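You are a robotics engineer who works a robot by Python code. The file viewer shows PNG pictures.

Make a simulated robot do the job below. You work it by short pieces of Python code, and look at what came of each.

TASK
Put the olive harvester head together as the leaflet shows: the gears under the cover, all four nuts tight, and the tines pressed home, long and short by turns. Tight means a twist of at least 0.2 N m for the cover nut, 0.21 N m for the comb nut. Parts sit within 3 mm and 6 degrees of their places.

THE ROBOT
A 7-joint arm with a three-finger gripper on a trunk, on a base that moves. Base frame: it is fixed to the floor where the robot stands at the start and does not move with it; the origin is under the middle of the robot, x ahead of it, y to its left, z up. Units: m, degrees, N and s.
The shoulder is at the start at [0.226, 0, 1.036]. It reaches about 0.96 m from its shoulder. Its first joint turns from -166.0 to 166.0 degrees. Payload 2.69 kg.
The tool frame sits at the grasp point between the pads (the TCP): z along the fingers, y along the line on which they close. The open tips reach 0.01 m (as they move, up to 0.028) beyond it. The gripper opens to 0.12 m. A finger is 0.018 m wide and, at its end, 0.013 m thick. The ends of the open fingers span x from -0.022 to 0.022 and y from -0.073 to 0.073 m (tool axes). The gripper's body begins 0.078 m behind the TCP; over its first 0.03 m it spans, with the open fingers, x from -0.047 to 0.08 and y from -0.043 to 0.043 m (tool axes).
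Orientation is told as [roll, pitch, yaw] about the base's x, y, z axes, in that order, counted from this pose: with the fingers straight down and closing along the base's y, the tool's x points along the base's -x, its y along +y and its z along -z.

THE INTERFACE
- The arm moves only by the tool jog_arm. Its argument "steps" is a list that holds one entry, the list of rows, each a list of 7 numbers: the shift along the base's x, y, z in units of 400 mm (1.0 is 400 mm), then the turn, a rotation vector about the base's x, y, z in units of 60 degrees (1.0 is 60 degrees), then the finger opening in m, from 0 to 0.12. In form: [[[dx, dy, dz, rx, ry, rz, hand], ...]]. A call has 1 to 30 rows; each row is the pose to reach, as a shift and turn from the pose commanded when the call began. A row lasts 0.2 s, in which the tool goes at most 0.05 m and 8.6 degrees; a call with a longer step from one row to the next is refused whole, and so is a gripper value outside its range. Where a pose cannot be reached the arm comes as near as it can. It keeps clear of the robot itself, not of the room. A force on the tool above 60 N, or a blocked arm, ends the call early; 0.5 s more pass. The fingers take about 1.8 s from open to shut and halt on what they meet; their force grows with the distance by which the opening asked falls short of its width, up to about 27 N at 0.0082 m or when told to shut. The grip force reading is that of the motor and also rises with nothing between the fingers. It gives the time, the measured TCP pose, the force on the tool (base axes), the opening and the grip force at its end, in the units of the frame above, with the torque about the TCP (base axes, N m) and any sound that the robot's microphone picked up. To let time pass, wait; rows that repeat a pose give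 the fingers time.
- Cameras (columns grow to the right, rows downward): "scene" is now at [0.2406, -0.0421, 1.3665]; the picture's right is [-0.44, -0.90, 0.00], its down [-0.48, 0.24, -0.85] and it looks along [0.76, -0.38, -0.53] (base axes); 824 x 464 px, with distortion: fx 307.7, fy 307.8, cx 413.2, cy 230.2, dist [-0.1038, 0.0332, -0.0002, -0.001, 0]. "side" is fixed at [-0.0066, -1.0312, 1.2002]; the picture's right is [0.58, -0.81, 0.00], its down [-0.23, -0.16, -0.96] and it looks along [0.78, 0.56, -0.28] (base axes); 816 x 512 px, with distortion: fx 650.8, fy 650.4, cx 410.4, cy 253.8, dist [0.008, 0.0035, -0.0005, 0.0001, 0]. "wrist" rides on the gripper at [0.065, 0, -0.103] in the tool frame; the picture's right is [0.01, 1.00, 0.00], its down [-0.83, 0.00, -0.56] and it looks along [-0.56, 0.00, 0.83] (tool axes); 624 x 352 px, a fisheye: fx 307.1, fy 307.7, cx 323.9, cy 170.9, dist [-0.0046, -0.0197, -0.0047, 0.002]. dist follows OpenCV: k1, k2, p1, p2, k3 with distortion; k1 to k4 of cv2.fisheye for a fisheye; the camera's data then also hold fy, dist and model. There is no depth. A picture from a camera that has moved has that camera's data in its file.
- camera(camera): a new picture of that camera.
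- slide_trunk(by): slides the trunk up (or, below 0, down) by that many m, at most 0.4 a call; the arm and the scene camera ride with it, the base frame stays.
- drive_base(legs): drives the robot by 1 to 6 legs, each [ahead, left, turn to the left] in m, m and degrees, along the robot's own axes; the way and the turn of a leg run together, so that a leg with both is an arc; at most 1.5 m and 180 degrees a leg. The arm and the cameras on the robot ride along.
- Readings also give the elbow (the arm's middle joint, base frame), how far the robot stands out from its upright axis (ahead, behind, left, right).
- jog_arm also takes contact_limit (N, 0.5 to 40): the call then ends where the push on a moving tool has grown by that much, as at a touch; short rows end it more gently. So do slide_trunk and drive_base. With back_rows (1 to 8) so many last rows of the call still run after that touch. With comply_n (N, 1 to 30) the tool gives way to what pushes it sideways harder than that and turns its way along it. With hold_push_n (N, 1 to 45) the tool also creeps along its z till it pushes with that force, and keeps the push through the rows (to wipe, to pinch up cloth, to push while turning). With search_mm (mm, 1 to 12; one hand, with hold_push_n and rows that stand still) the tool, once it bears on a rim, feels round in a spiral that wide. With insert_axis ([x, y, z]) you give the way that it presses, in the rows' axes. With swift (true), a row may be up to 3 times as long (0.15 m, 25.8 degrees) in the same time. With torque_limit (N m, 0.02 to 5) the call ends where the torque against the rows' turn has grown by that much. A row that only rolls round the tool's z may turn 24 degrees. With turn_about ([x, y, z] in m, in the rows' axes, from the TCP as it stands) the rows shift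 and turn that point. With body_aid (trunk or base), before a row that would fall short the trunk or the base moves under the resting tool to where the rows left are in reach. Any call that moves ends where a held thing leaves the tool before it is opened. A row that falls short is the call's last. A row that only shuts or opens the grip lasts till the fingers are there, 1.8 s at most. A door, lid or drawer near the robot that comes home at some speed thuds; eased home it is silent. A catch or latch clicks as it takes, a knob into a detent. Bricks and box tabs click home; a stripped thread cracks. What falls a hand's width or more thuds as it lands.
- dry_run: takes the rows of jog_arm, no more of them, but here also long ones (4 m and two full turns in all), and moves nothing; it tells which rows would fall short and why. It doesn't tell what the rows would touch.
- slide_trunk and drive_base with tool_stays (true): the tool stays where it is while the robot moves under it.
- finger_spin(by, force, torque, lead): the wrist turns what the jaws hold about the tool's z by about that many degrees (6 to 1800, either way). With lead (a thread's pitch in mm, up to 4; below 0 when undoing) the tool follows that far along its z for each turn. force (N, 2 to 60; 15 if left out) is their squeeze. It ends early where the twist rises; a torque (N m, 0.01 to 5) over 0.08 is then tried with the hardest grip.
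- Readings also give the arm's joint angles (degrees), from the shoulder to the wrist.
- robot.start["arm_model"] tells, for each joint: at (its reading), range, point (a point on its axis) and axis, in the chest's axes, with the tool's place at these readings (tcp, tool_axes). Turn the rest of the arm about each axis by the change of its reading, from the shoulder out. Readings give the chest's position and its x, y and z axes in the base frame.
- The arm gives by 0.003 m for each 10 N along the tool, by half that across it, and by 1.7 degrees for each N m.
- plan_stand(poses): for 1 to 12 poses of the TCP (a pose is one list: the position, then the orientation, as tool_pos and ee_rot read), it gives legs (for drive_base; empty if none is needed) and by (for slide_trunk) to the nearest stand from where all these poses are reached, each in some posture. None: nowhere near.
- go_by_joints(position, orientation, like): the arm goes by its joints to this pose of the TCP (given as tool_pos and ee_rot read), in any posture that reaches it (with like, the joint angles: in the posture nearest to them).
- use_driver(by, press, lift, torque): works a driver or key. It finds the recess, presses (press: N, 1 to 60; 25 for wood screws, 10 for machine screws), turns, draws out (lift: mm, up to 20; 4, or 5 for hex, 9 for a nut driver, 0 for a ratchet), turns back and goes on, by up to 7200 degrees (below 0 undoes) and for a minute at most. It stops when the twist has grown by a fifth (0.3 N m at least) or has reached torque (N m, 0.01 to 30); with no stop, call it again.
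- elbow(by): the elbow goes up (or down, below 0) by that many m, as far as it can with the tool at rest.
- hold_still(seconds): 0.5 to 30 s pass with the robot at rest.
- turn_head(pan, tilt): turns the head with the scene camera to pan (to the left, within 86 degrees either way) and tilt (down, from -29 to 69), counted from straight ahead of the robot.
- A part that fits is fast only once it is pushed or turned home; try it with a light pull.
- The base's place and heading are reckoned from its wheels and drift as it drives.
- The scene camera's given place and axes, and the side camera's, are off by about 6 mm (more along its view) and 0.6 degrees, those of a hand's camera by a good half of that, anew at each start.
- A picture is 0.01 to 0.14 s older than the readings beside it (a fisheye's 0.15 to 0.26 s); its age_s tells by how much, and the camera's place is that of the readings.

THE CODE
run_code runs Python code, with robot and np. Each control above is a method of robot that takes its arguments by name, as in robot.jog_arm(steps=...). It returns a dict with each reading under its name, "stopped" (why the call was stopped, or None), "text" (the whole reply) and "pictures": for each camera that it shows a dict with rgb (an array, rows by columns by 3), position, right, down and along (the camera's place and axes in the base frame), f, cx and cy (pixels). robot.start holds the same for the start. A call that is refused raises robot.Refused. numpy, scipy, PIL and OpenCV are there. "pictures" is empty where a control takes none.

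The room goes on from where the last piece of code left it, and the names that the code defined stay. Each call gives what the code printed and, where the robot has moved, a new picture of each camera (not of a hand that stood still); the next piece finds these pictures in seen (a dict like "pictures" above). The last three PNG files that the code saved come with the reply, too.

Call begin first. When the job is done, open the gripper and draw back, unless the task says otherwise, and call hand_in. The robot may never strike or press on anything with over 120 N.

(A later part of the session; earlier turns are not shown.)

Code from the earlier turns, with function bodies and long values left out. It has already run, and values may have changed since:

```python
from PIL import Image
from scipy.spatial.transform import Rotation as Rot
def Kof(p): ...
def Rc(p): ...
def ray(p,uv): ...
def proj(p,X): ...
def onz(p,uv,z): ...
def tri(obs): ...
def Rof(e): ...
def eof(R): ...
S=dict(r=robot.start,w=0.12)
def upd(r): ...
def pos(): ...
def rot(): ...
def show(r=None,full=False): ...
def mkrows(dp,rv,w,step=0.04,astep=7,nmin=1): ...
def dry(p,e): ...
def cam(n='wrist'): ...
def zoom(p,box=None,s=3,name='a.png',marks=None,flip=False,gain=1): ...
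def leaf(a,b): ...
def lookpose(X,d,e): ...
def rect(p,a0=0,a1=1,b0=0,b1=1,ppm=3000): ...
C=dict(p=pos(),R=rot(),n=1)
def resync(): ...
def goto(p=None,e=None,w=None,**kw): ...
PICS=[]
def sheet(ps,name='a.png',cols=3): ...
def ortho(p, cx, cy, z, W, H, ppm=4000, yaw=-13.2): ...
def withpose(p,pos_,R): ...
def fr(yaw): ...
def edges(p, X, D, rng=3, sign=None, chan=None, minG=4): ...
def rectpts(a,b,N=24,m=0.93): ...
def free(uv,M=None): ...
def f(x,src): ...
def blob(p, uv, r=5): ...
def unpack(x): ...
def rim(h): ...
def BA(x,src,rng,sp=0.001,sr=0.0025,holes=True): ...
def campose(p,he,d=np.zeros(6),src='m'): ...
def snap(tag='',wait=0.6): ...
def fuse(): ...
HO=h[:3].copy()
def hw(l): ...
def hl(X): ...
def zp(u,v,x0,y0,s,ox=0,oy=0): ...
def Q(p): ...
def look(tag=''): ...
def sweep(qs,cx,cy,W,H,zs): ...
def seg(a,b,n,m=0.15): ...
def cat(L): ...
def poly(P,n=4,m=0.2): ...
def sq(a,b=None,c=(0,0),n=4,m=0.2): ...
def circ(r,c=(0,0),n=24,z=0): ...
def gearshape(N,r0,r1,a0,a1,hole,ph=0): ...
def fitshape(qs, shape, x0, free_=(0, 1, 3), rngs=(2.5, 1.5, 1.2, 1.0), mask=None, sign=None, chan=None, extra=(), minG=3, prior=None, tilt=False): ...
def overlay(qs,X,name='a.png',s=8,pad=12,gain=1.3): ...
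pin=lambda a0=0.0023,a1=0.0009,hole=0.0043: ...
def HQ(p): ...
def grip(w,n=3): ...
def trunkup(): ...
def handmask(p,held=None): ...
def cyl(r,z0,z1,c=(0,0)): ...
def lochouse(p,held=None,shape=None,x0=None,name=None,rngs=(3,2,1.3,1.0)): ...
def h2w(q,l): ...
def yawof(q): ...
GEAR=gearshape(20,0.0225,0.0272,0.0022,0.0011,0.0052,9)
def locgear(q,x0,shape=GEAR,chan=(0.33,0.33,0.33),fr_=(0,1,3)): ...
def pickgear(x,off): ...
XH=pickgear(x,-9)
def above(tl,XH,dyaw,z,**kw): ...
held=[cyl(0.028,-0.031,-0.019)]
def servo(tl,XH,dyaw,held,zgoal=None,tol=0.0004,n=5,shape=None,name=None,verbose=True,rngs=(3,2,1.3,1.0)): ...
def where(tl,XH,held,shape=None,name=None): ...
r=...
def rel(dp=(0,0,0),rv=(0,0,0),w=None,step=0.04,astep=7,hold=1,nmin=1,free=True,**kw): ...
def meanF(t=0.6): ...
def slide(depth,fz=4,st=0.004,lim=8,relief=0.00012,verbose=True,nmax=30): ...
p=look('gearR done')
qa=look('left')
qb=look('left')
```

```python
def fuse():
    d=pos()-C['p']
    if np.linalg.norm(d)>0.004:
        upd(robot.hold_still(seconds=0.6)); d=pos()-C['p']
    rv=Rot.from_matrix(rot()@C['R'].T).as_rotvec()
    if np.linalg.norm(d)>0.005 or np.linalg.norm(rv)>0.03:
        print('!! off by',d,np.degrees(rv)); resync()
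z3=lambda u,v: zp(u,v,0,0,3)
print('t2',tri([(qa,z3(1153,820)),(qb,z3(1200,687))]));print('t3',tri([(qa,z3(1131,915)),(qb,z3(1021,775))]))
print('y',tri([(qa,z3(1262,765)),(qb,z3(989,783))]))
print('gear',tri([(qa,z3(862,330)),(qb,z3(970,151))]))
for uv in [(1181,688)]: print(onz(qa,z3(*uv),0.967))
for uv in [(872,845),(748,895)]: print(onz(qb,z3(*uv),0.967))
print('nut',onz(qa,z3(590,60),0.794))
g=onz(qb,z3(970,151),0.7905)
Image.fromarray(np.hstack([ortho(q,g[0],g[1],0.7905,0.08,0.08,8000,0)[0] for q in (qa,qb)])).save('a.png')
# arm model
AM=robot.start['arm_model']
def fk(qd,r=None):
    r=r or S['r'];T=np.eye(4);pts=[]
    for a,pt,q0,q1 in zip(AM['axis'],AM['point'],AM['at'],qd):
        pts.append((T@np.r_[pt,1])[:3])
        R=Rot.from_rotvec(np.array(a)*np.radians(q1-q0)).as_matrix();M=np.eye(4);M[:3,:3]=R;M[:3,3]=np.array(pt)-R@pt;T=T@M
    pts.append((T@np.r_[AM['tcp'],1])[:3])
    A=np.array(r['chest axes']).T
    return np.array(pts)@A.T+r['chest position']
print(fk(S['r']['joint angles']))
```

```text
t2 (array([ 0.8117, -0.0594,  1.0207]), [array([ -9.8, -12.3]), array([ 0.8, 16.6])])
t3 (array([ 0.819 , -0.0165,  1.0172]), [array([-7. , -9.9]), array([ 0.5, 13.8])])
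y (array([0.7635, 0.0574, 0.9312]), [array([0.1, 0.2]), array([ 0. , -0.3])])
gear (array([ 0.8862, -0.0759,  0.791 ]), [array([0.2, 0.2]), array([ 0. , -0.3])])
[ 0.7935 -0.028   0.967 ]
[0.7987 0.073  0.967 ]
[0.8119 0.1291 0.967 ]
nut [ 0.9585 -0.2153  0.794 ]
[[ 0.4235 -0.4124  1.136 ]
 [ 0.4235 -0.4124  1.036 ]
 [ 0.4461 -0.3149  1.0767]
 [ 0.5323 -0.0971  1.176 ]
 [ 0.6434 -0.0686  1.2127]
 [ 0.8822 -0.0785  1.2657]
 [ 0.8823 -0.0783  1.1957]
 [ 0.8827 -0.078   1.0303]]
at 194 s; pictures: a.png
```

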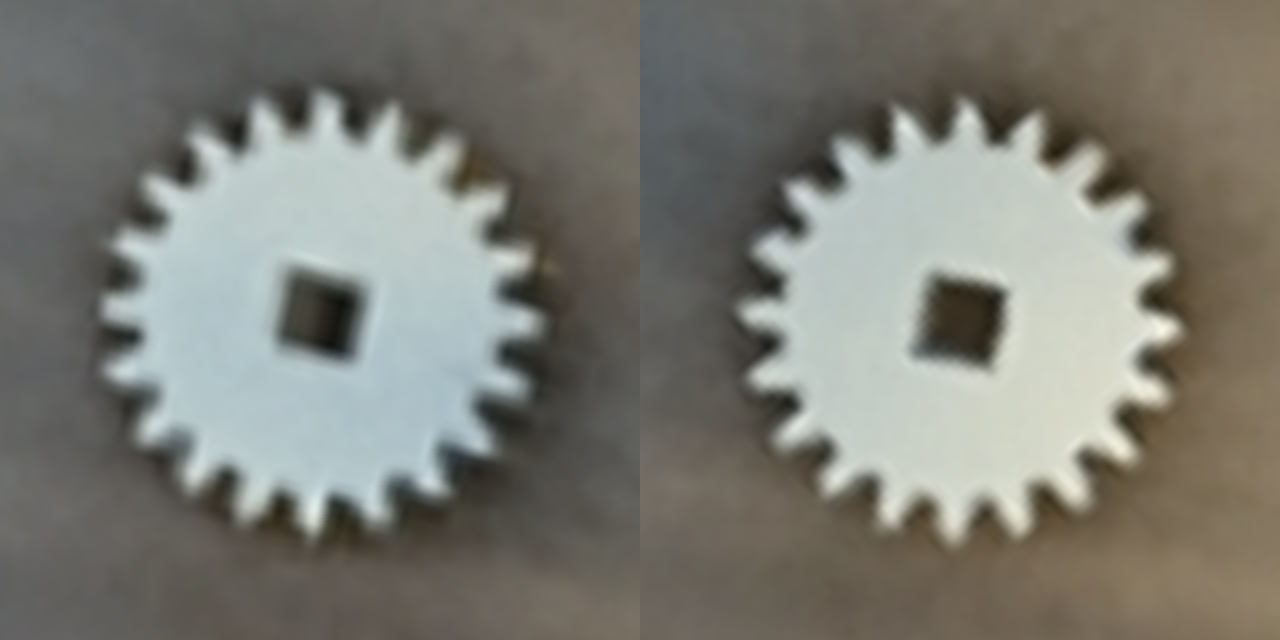

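```python
print('t2',tri([(qa,z3(1181,688)),(qb,z3(1200,687))]));print('t3',tri([(qa,z3(1153,820)),(qb,z3(1021,775))]))
x,i=locgear(qb,[0.8862,-0.0759,0.7905,-11])
x[3]+=90
resync()
show(goto([x[0],x[1],0.95],x[3]+9));trunkup();print(S['r']['elbow'])
show(goto([x[0],x[1],0.87],x[3]+9,step=0.02));print(S['r']['elbow'],S['r']['trunk travel left (down, up)'])
```

```text
t2 (array([ 0.7956, -0.0522,  0.9905]), [array([0.2, 0.3]), array([ 0. , -0.4])])
t3 (array([ 0.8064, -0.0033,  0.9903]), [array([-0., -0.]), array([-0., -0.])])
fit [  0.8858  -0.0757   0.7905 -11.2119] 136 136 0.12
t 195.9 pos [0.8846, -0.0767, 0.9483] rot [-0.2, -0.1, 87.7] F [0.4, 0.2, -1.6] M [0.02, -0.01, 0.0] w 0.0751 g 0.1 stop None q [-91.9, 103.7, 83.3, 82.5, -102.7, -98.1, -93.2]
   > joints allow a turn about the tool's z of: [260.0, -80.0]
[0.5281, -0.0773, 1.1265]
t 197.0 pos [0.8863, -0.0766, 0.868] rot [-0.1, -0.1, 87.7] F [0.2, -0.3, 0.5] M [-0.02, -0.01, 0.02] w 0.0751 g 0.1 stop None q [-92.6, 98.0, 88.1, 86.1, -97.7, -92.3, -94.6]
   > joints allow a turn about the tool's z of: [260.0, -80.0]
[0.5242, -0.0665, 1.0829] [-0.614, 0.0]
at 197 s; pictures: scene, wrist, side
```

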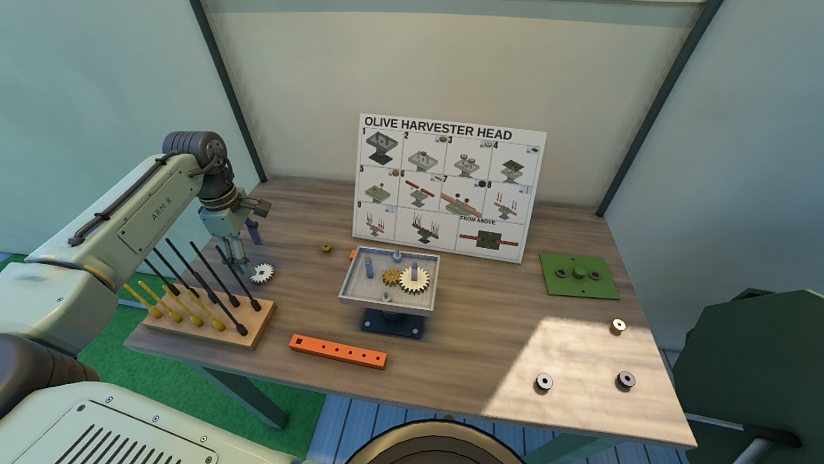

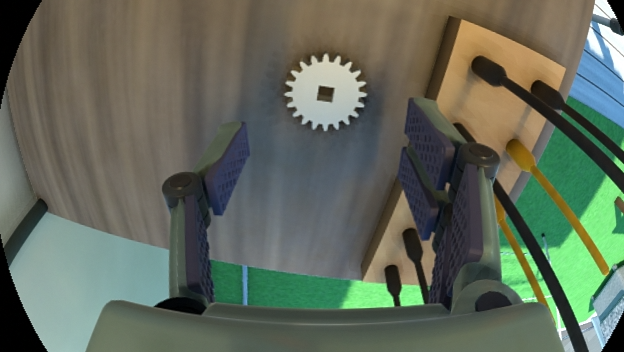

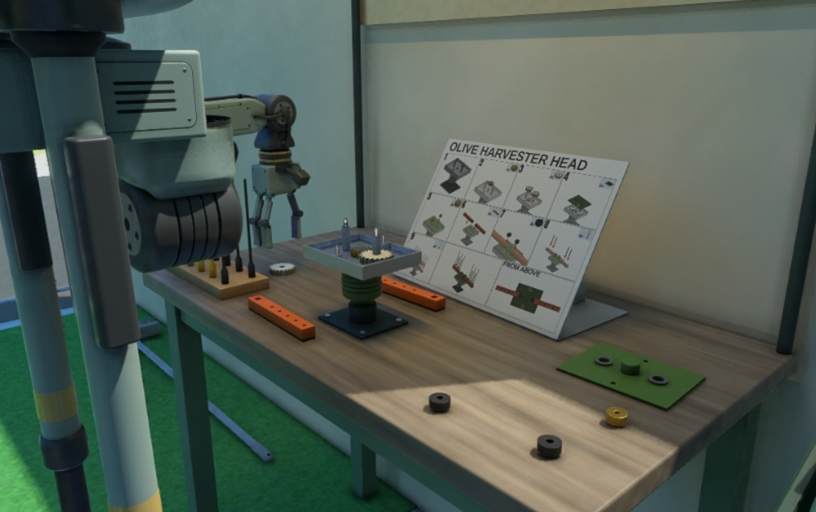

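```python
r=upd(robot.elbow(by=0.12));show(r);print(r['elbow'])
show(goto([x[0],x[1],0.838],x[3]+9,step=0.01));print(S['r']['elbow'],S['r']['trunk travel left (down, up)'])
print(fk(S['r']['joint angles']))
upd(robot.hold_still(seconds=0.5))
zoom(cam('scene'),(20,100,320,360),5,'a.png')
```

```text
t 198.0 pos [0.8866, -0.0767, 0.8682] rot [-0.1, -0.2, 87.8] F [0.1, -0.8, 0.2] M [-0.02, 0.04, 0.01] w 0.0751 g 0.1 stop None q [-90.8, 112.4, 104.9, 86.2, -113.8, -77.7, -90.7]
   > out of reach, approached as far as the arm can: row 1
[0.5299, -0.0921, 1.1688]
t 199.3 pos [0.8853, -0.075, 0.8366] rot [-0.1, -0.1, 87.7] F [0.3, 0.6, -0.3] M [-0.01, 0.05, -0.01] w 0.0751 g 0.2 stop None q [-91.1, 107.7, 104.0, 86.8, -108.8, -77.5, -92.4]
   > joints allow a turn about the tool's z of: [260.0, -70.0]
[0.5264, -0.0805, 1.1399] [-0.614, 0.0]
[[ 0.4234 -0.4123  1.1371]
 [ 0.4234 -0.4123  1.0371]
 [ 0.4448 -0.3117  1.07  ]
 [ 0.5288 -0.0815  1.1385]
 [ 0.6461 -0.0574  1.1251]
 [ 0.8845 -0.0765  1.0729]
 [ 0.8847 -0.0764  1.0029]
 [ 0.8853 -0.0762  0.8375]]
at 200 s; pictures: scene, wrist, side, a.png
```

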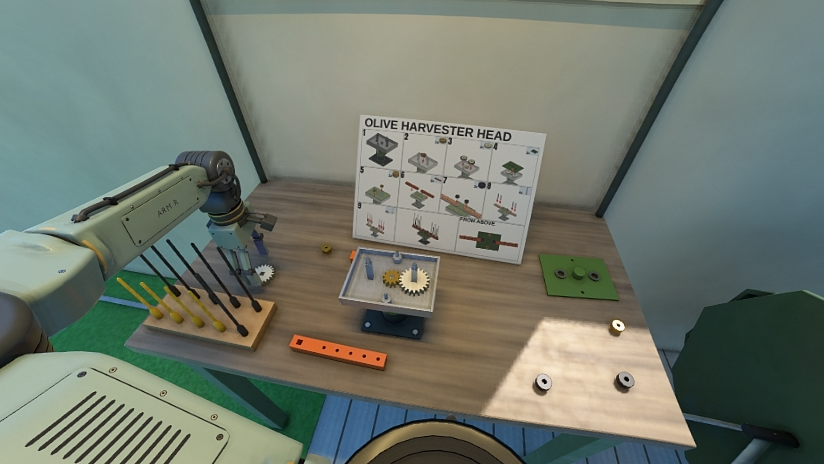

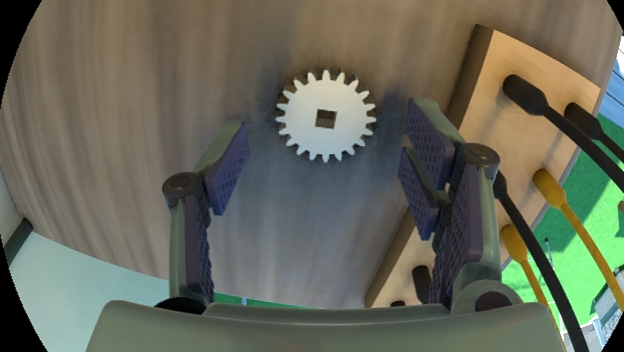

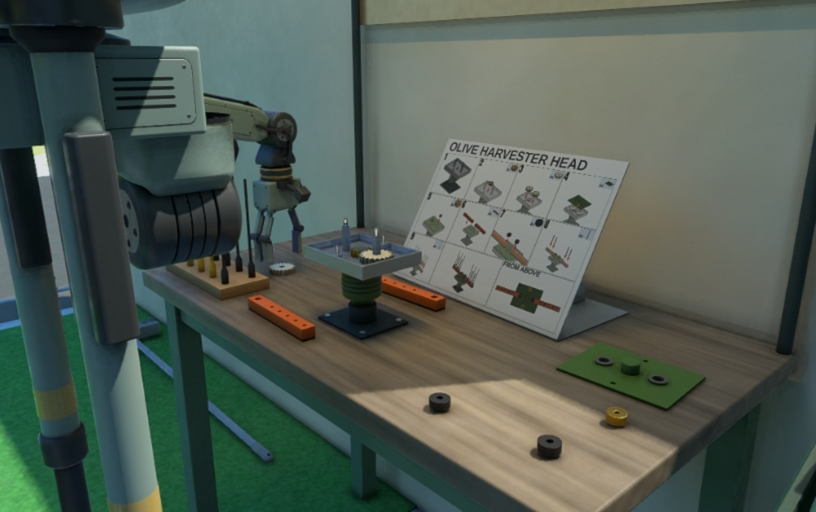

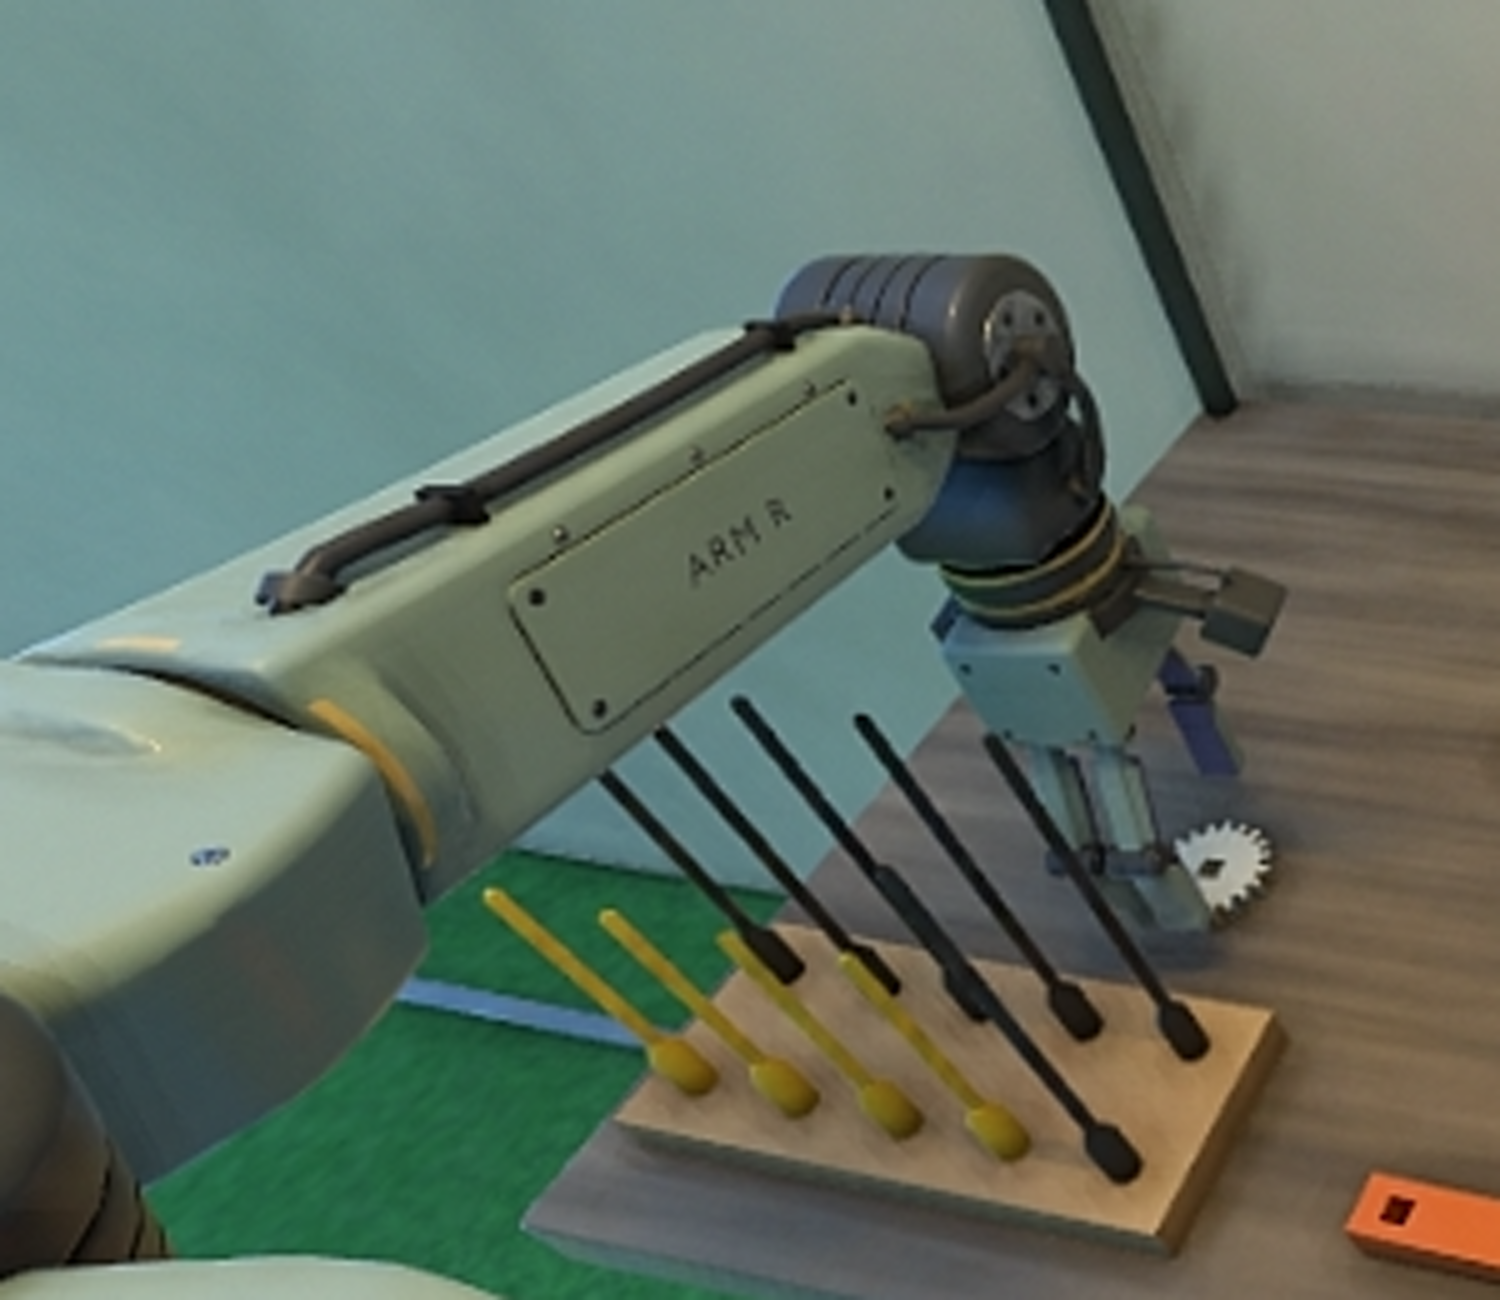

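```python
XH=pickgear(x,9);print(S['r']['elbow'])
show(goto([C['p'][0],C['p'][1],1.04],step=0.03))
```

```text
fit [ 0.886  -0.0753  0.7905 78.7938] 136 136 0.13
rel [ -0.3342  -0.3629 -43.7938]
fit [ 0.8861 -0.075   0.7905 78.795 ] 136 136 0.12
rel [  0.534    0.9732 -18.7472] [ 0.8856 -0.076   0.8092] 87.72213858829492
fit [ 0.8859 -0.0758  0.7905 78.7704] 136 136 0.17
rel [  0.4669   0.206  -20.3836] [ 0.8854 -0.076   0.8109] 87.69394975298295
fit [ 0.8859 -0.0749  0.7905 78.7786] 136 136 0.21
rel [ -0.4964   0.568  -19.7363] [ 0.8864 -0.0755  0.8102] 87.72334341574147
t 207.6 pos [0.8853, -0.0762, 0.8096] rot [-0.1, -0.1, 87.7] F [0.5, 0.3, -1.0] M [-0.03, 0.03, 0.03] w 0.0531 g 25.8 stop None q [-90.8, 105.3, 105.4, 87.1, -106.4, -75.8, -93.1]
   > mean force: [-0.11, -0.27, -0.04]
   > joints allow a turn about the tool's z of: [260.0, -80.0]
fit [ 0.0004  0.0007 -0.0197 -8.9726] 136 136 0.17
t 209.6 pos [0.8883, -0.0752, 0.8681] rot [-0.2, -0.1, 87.7] F [0.6, -0.7, -0.5] M [-0.02, -0.02, -0.01] w 0.0531 g 26.3 stop None q [-91.5, 109.5, 101.3, 85.9, -110.4, -80.6, -91.7]
   > joints allow a turn about the tool's z of: [260.0, -40.0]
fit [ 0.0004  0.0007 -0.0197 -8.9718] 134 136 0.13
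fit [-0.0002  0.0007 -0.0186 -8.9561] 134 136 0.14
[0.5282, -0.085, 1.1481]
t 212.4 pos [0.8858, -0.0766, 1.0375] rot [-0.1, -0.1, 87.7] F [0.1, -0.7, -0.1] M [0.02, 0.05, -0.03] w 0.0531 g 26.1 stop None q [-89.4, 112.9, 82.3, 74.1, -110.3, -102.9, -89.4]
   > joints allow a turn about the tool's z of: [260.0, 0.0]
at 212 s; pictures: scene, wrist, side, a.png
```

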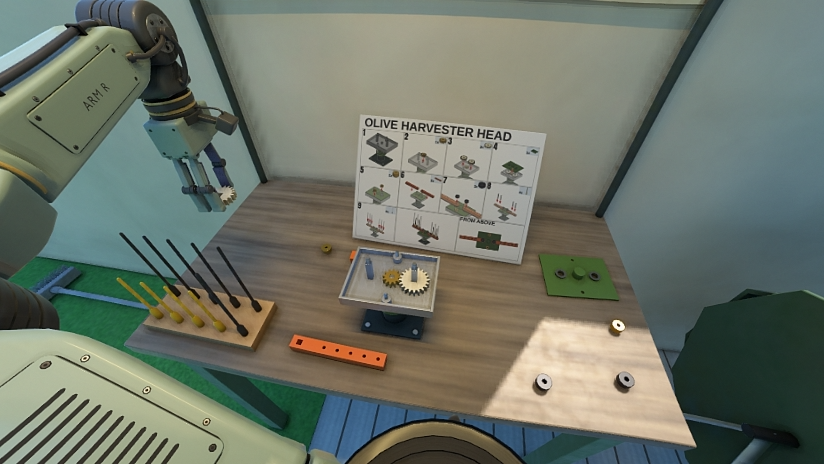

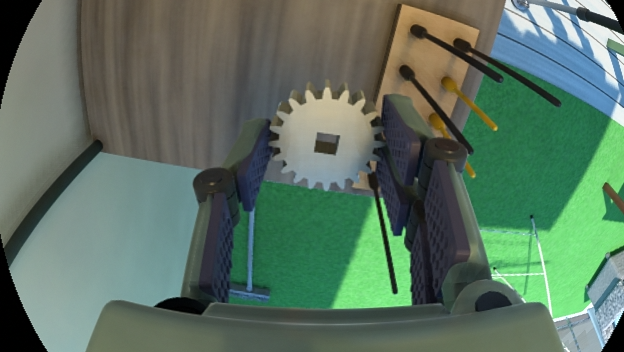

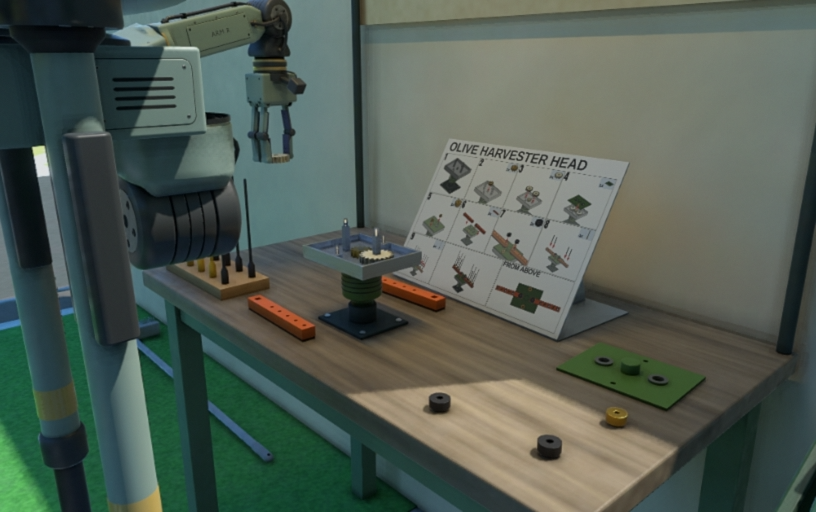

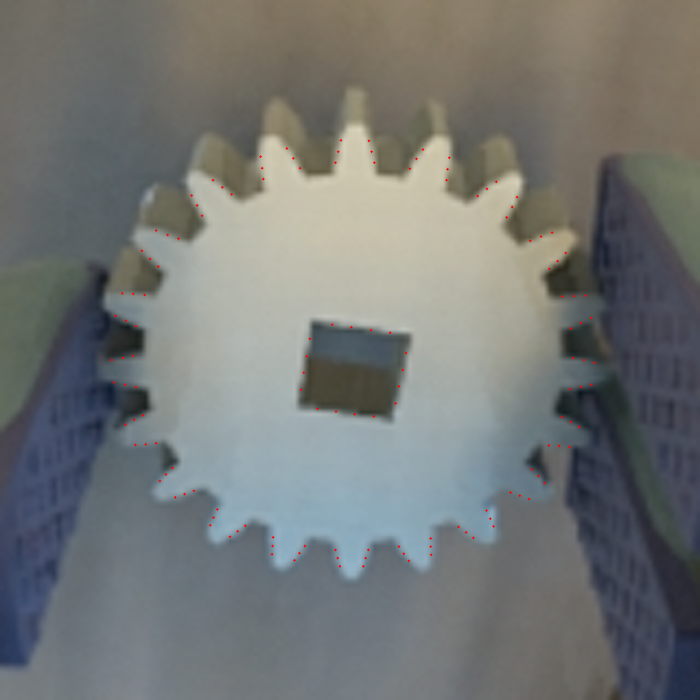

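```python
show(goto([0.83,-0.25,1.04],0));trunkup()
show(above((0,0.04),XH,-90,1.01))
p,x,q=servo((0,0.04),XH,-90,held,zgoal=0.042+0.010+0.004,name='a.png',tol=0.0006);show()
r=rel((0,0,-0.012),step=0.002,contact_limit=4,free=False);show(r)
if not r['stopped']:
    p,x,q=servo((0,0.04),XH,-90,held,n=4)
    slide(0.05)
where((0,0.04),XH,held,name='a.png');show()
```

```text
t 215.4 pos [0.8279, -0.2501, 1.0394] rot [0.0, -0.1, 0.0] F [-0.3, 0.3, -0.9] M [0.03, 0.0, 0.0] w 0.0531 g 25.6 stop None q [-91.2, 108.2, 67.3, 104.4, -114.3, -106.2, -33.3]
   > joints allow a turn about the tool's z of: [210.0, -30.0]
t 218.6 pos [0.7842, -0.3428, 1.0065] rot [0.1, -0.2, -93.6] F [0.7, 0.2, -1.1] M [0.02, 0.01, 0.04] w 0.0531 g 26.0 stop None q [-88.7, 106.4, 65.4, 120.3, -117.2, -101.5, 42.4]
   > joints allow a turn about the tool's z of: [130.0, -30.0]
0 err [  0.34   1.04 -23.38] -0.07 house [ 0.3 -0.1 -0.3] 207 0.22
1 err [ 0.05  1.   -1.86] -0.13 house [ 0.   0.1 -0.7] 201 0.24
2 err [-0.15 -0.03  0.63] -0.11 house [ 0.5 -0.6 -0.7] 199 0.23
t 221.8 pos [0.7851, -0.3414, 0.982] rot [0.1, -0.2, -93.5] F [-0.7, 0.0, -0.9] M [-0.03, 0.01, -0.02] w 0.0531 g 25.8 stop None q [-89.1, 104.8, 68.1, 122.4, -114.7, -99.5, 42.1]
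   > mean force: [0.28, -0.28, -0.16]
t 223.1 pos [0.7852, -0.3409, 0.9799] rot [0.1, -0.2, -93.5] F [-0.4, 0.1, -0.3] M [0.01, 0.01, -0.01] w 0.0531 g 26.1 stop stopped in row 4: the force on the tool changed by as much as was asked; the commanded pose now lies on the row's line, as far along as the tool got q [-89.1, 104.5, 68.3, 122.4, -114.3, -99.5, 42.2]
   > joints allow a turn about the tool's z of: [130.0, -40.0]
   > stopped in row 4: the force on the tool changed by as much as was asked; the commanded pose now lies on the row's line, as far along as the tool got
held point from target (housing frame, mm) [ 0.44  1.04 54.46] yaw -89.87 201 0.24
t 223.7 pos [0.7842, -0.3413, 0.9825] rot [0.1, -0.2, -93.5] F [-0.4, 0.4, -0.1] M [0.01, -0.02, 0.0] w 0.0531 g 26.1 stop None q [-89.1, 104.6, 68.2, 122.3, -114.5, -99.6, 42.2]
   > mean force: [-0.31, -0.37, -0.22]
at 224 s; pictures: scene, wrist, side, a.png
```

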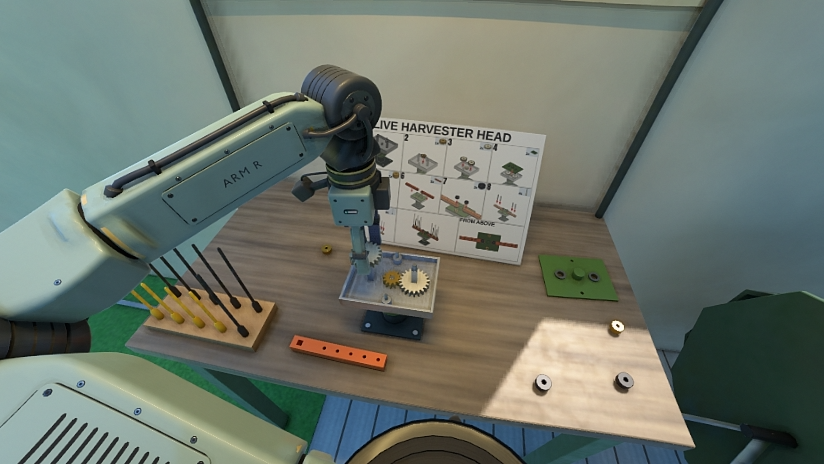

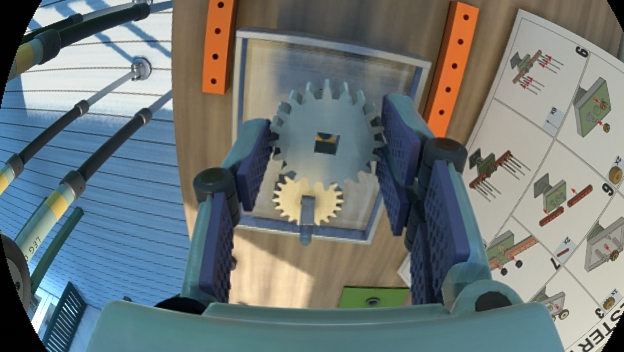

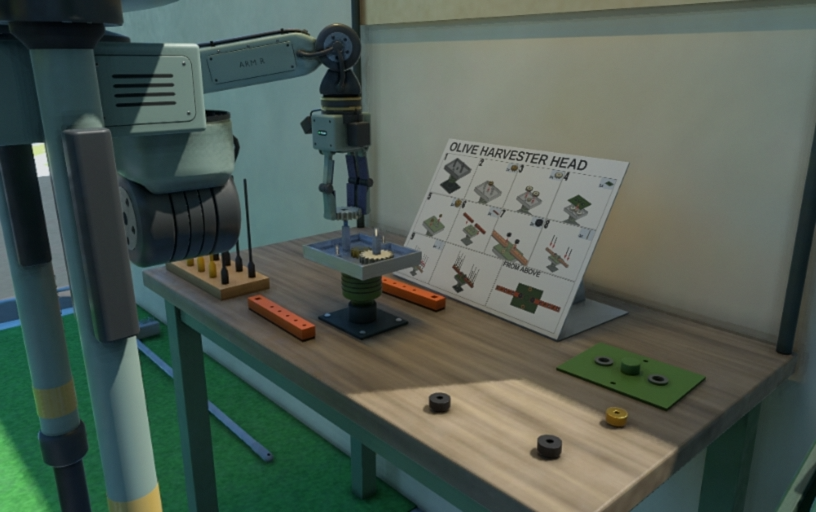

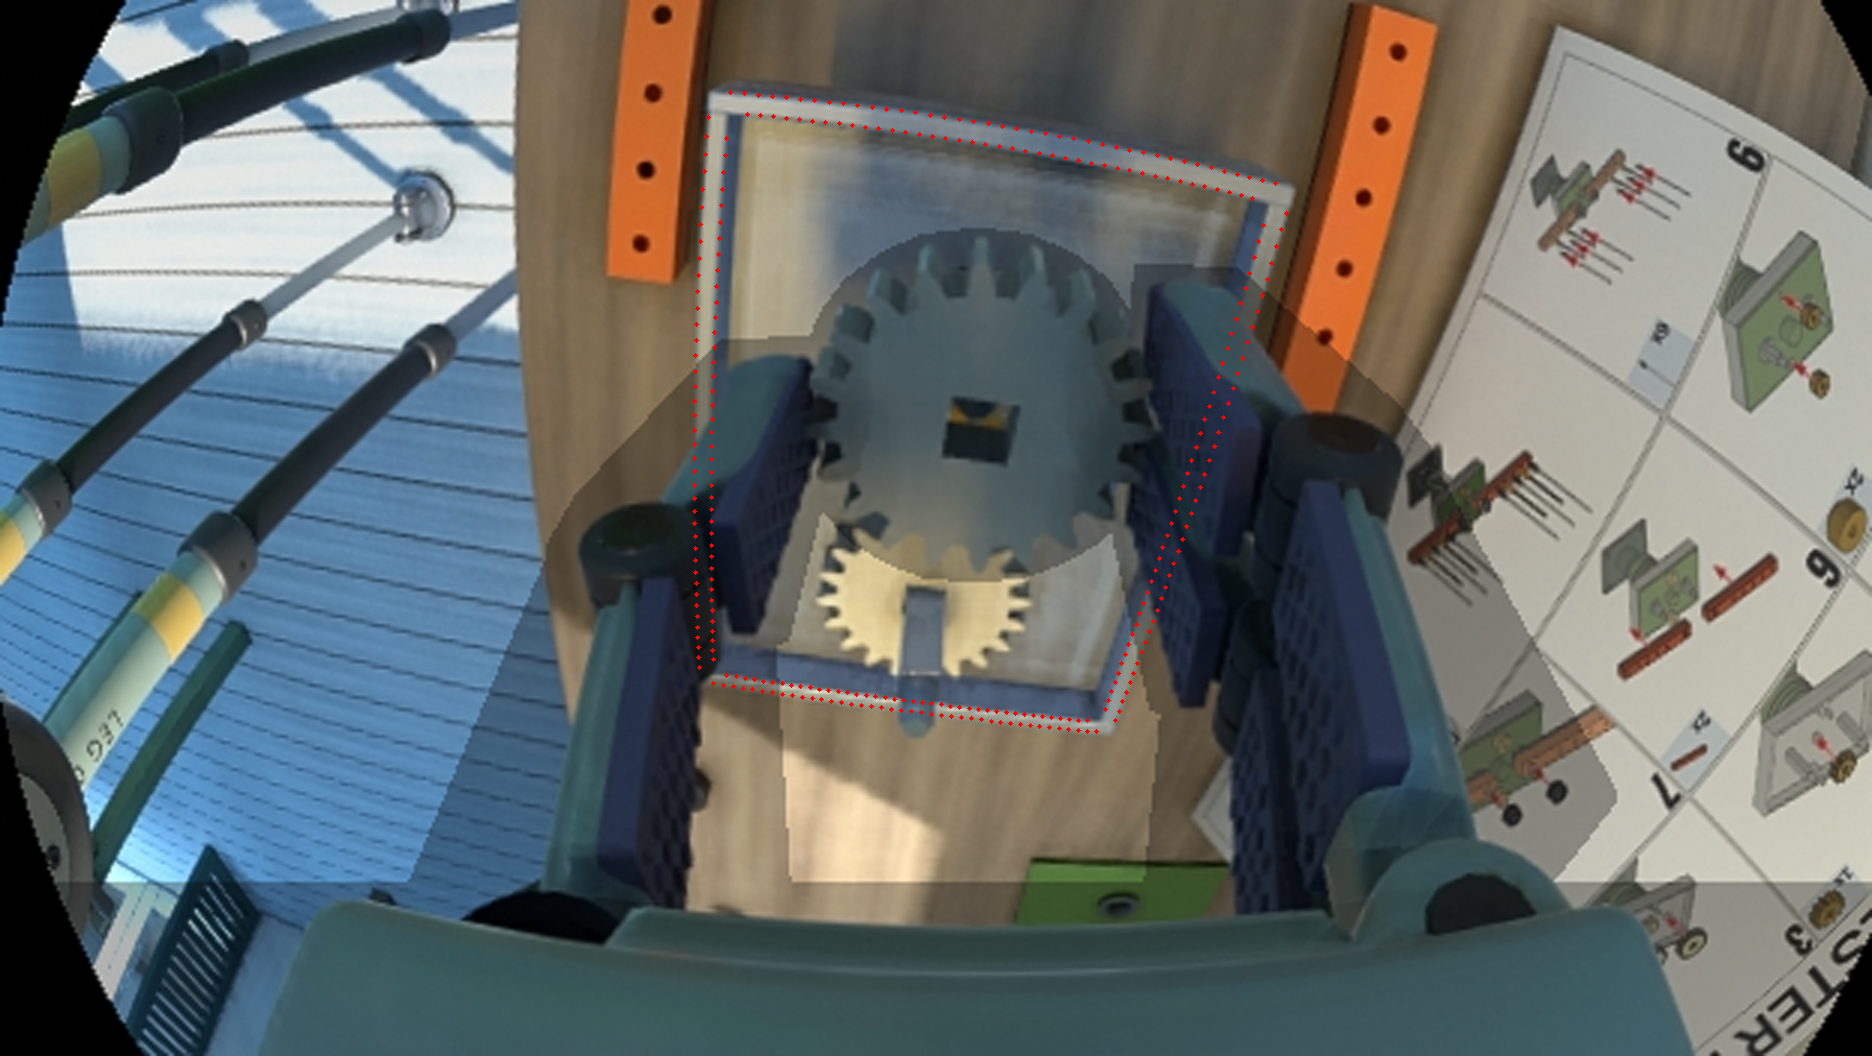

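```python
p=PICS[-1]
xh,i=fitshape([HQ(p)],GEAR,XH,(0,1,3),rngs=(2,1.2,1));print(xh,XH,i['n'],i['med'])
overlay([HQ(p)],i['X'],'b.png',pad=15)
p,x,q=servo((0,0.04),XH,-90,held,tol=0.0003);show()
r=rel((0,0,-0.008),step=0.001,contact_limit=4,free=False);show(r)
where((0,0.04),XH,held,name='a.png');show()
```

```text
[ 0.0004  0.0007 -0.0197 -8.9803] [ 0.0004  0.0007 -0.0197 -8.9718] 135 0.16
0 err [ -0.69  -0.99 -54.91] -0.12 house [-0.3 -0.3  0.3] 201 0.24
1 err [  0.8    0.01 -52.53] -0.15 house [ 0.5  0.7 -0. ] 199 0.23
2 err [ -0.27   0.07 -52.4 ] -0.13 house [-0.2  0.4 -0.2] 200 0.26
t 227.2 pos [0.7838, -0.3413, 0.9796] rot [0.1, -0.2, -93.5] F [-0.4, -0.3, 0.7] M [0.02, -0.01, 0.01] w 0.0531 g 26.7 stop None q [-89.0, 104.4, 68.3, 122.6, -114.2, -99.5, 41.9]
   > mean force: [0.1, 0.14, -0.25]
t 229.2 pos [0.7834, -0.3419, 0.9721] rot [0.0, -0.2, -93.5] F [-0.3, -0.2, 0.2] M [-0.03, -0.01, -0.01] w 0.0531 g 26.6 stop None q [-89.1, 103.8, 69.1, 123.3, -113.4, -99.0, 41.7]
   > joints allow a turn about the tool's z of: [130.0, -50.0]
held point from target (housing frame, mm) [-0.34 -0.47 44.91] yaw -89.87 196 0.24
t 229.8 pos [0.7834, -0.3419, 0.9722] rot [0.1, -0.2, -93.5] F [-0.2, -0.5, -0.5] M [0.01, 0.0, 0.01] w 0.0531 g 26.4 stop None q [-89.1, 103.8, 69.1, 123.3, -113.4, -99.0, 41.7]
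   > mean force: [0.19, -0.01, -0.37]
at 230 s; pictures: scene, wrist, side, b.png, a.png
```

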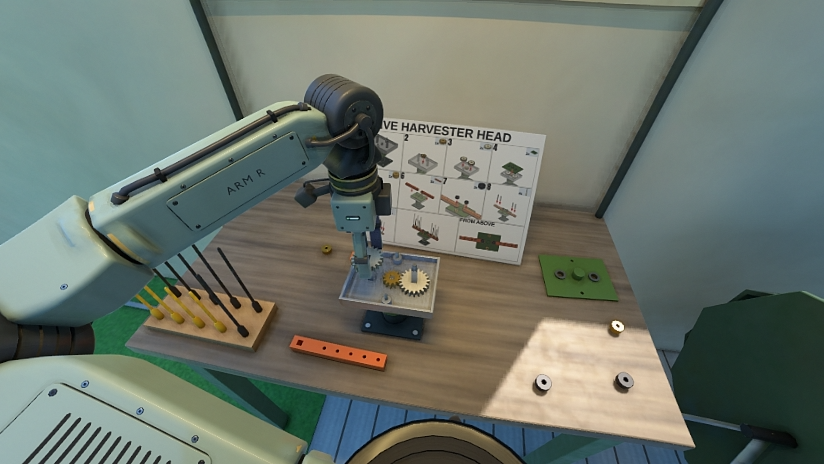

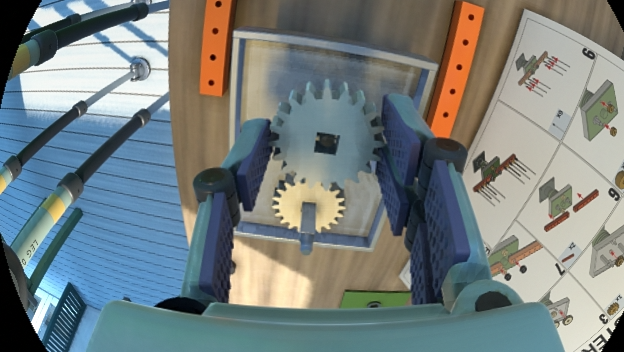

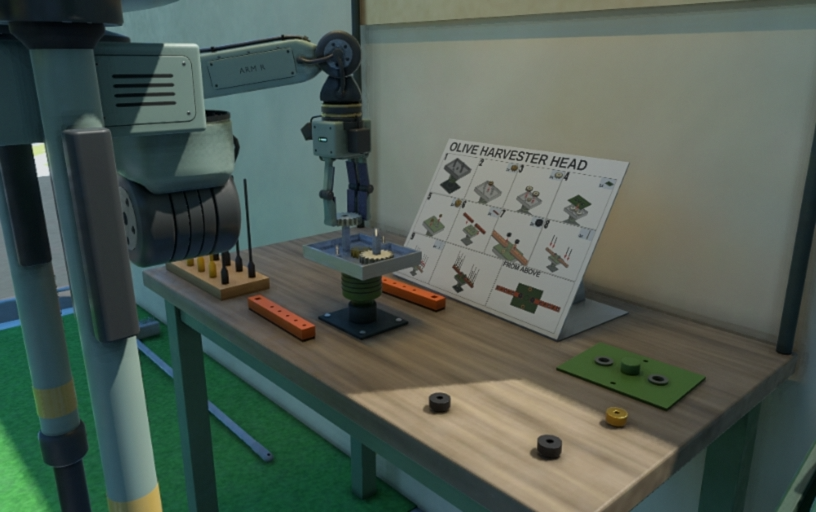

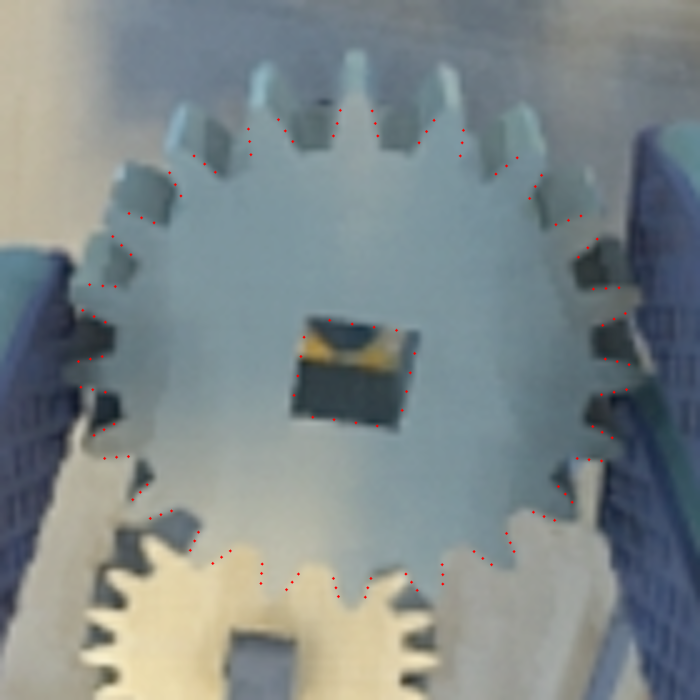

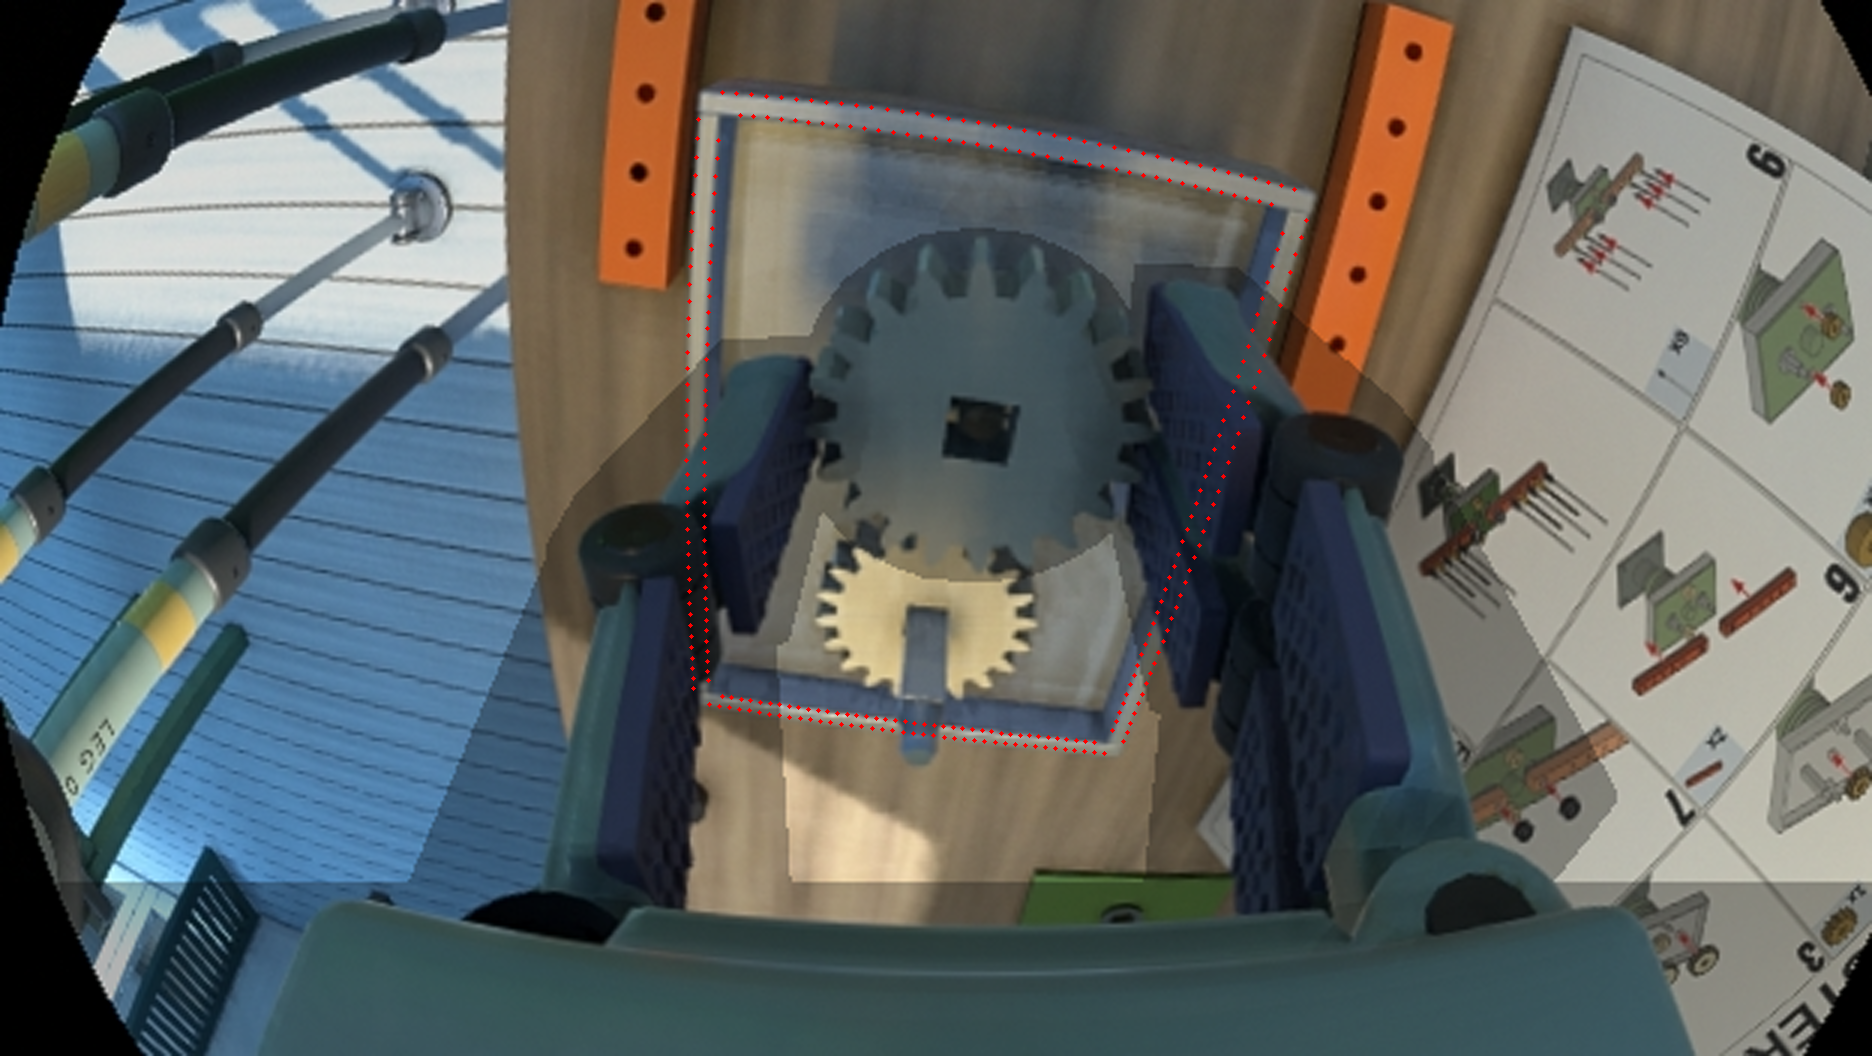

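```python
rel((0,0,-0.002),free=False)
p,x,q=servo((0,0.04),XH,-90,held,n=5,tol=0.0003)
slide(0.05)
where((0,0.04),XH,held,name='a.png');show()
```

```text
0 err [ -0.69   0.39 -42.77] -0.12 house [-0.7  1.2  0.5] 193 0.25
1 err [  0.41   0.37 -42.69] -0.14 house [-0.3  0.1 -0.5] 193 0.23
2 err [ -0.54  -0.19 -42.75] -0.12 house [ 0.3 -0.4 -0.9] 198 0.27
3 err [  0.47  -0.31 -42.69] -0.11 house [ 0.1 -0.1 -0.7] 194 0.26
4 err [  0.49  -0.25 -42.64] -0.12 house [ 0.1 -0.1 -0.6] 194 0.24
z 0.9675 F [-0.21 -2.78  0.52] M [-0.06, -0.02, -0.03]  []
z 0.9626 F [ 0.73 -2.3  -0.63] M [-0.07, -0.01, -0.01]  []
z 0.9594 F [ 0.1  -3.44  1.43] M [-0.07, 0.03, 0.0]  []
z 0.9517 F [-0.28  0.09 -0.22] M [0.02, 0.01, 0.02]  []
z 0.9501 F [3.35 1.41 1.02] M [0.05, -0.09, -0.02]  []
z 0.9466 F [-0.13 -0.54 -0.13] M [0.0, -0.02, 0.0]  []
z 0.942 F [ 0.07  0.28 -0.17] M [-0.01, -0.03, -0.01]  []
z 0.9394 F [ 3.07 -3.09  1.79] M [-0.02, -0.04, 0.01]  []
z 0.9339 F [ 0.09 -0.14 -0.13] M [0.02, 0.0, 0.01]  []
z 0.9303 F [ 1.57 -0.49 -0.46] M [-0.02, -0.01, 0.03]  []
z 0.9263 F [ 0.08  0.32 -0.21] M [0.01, -0.02, -0.01]  []
z 0.9239 F [-2.81 -0.1   5.12] M [0.02, 0.08, -0.03]  []
held point from target (housing frame, mm) [ 0.53 -1.65 -3.25] yaw -89.89 153 0.27
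t 261.3 pos [0.7841, -0.3438, 0.9239] rot [-0.1, -0.1, -93.5] F [-2.3, -0.9, 5.6] M [0.04, 0.06, -0.01] w 0.0531 g 26.6 stop None q [-89.1, 100.7, 75.0, 126.5, -107.9, -95.4, 40.7]
   > mean force: [-2.67, -0.04, 5.14]
at 261 s; pictures: scene, wrist, side, a.png
```

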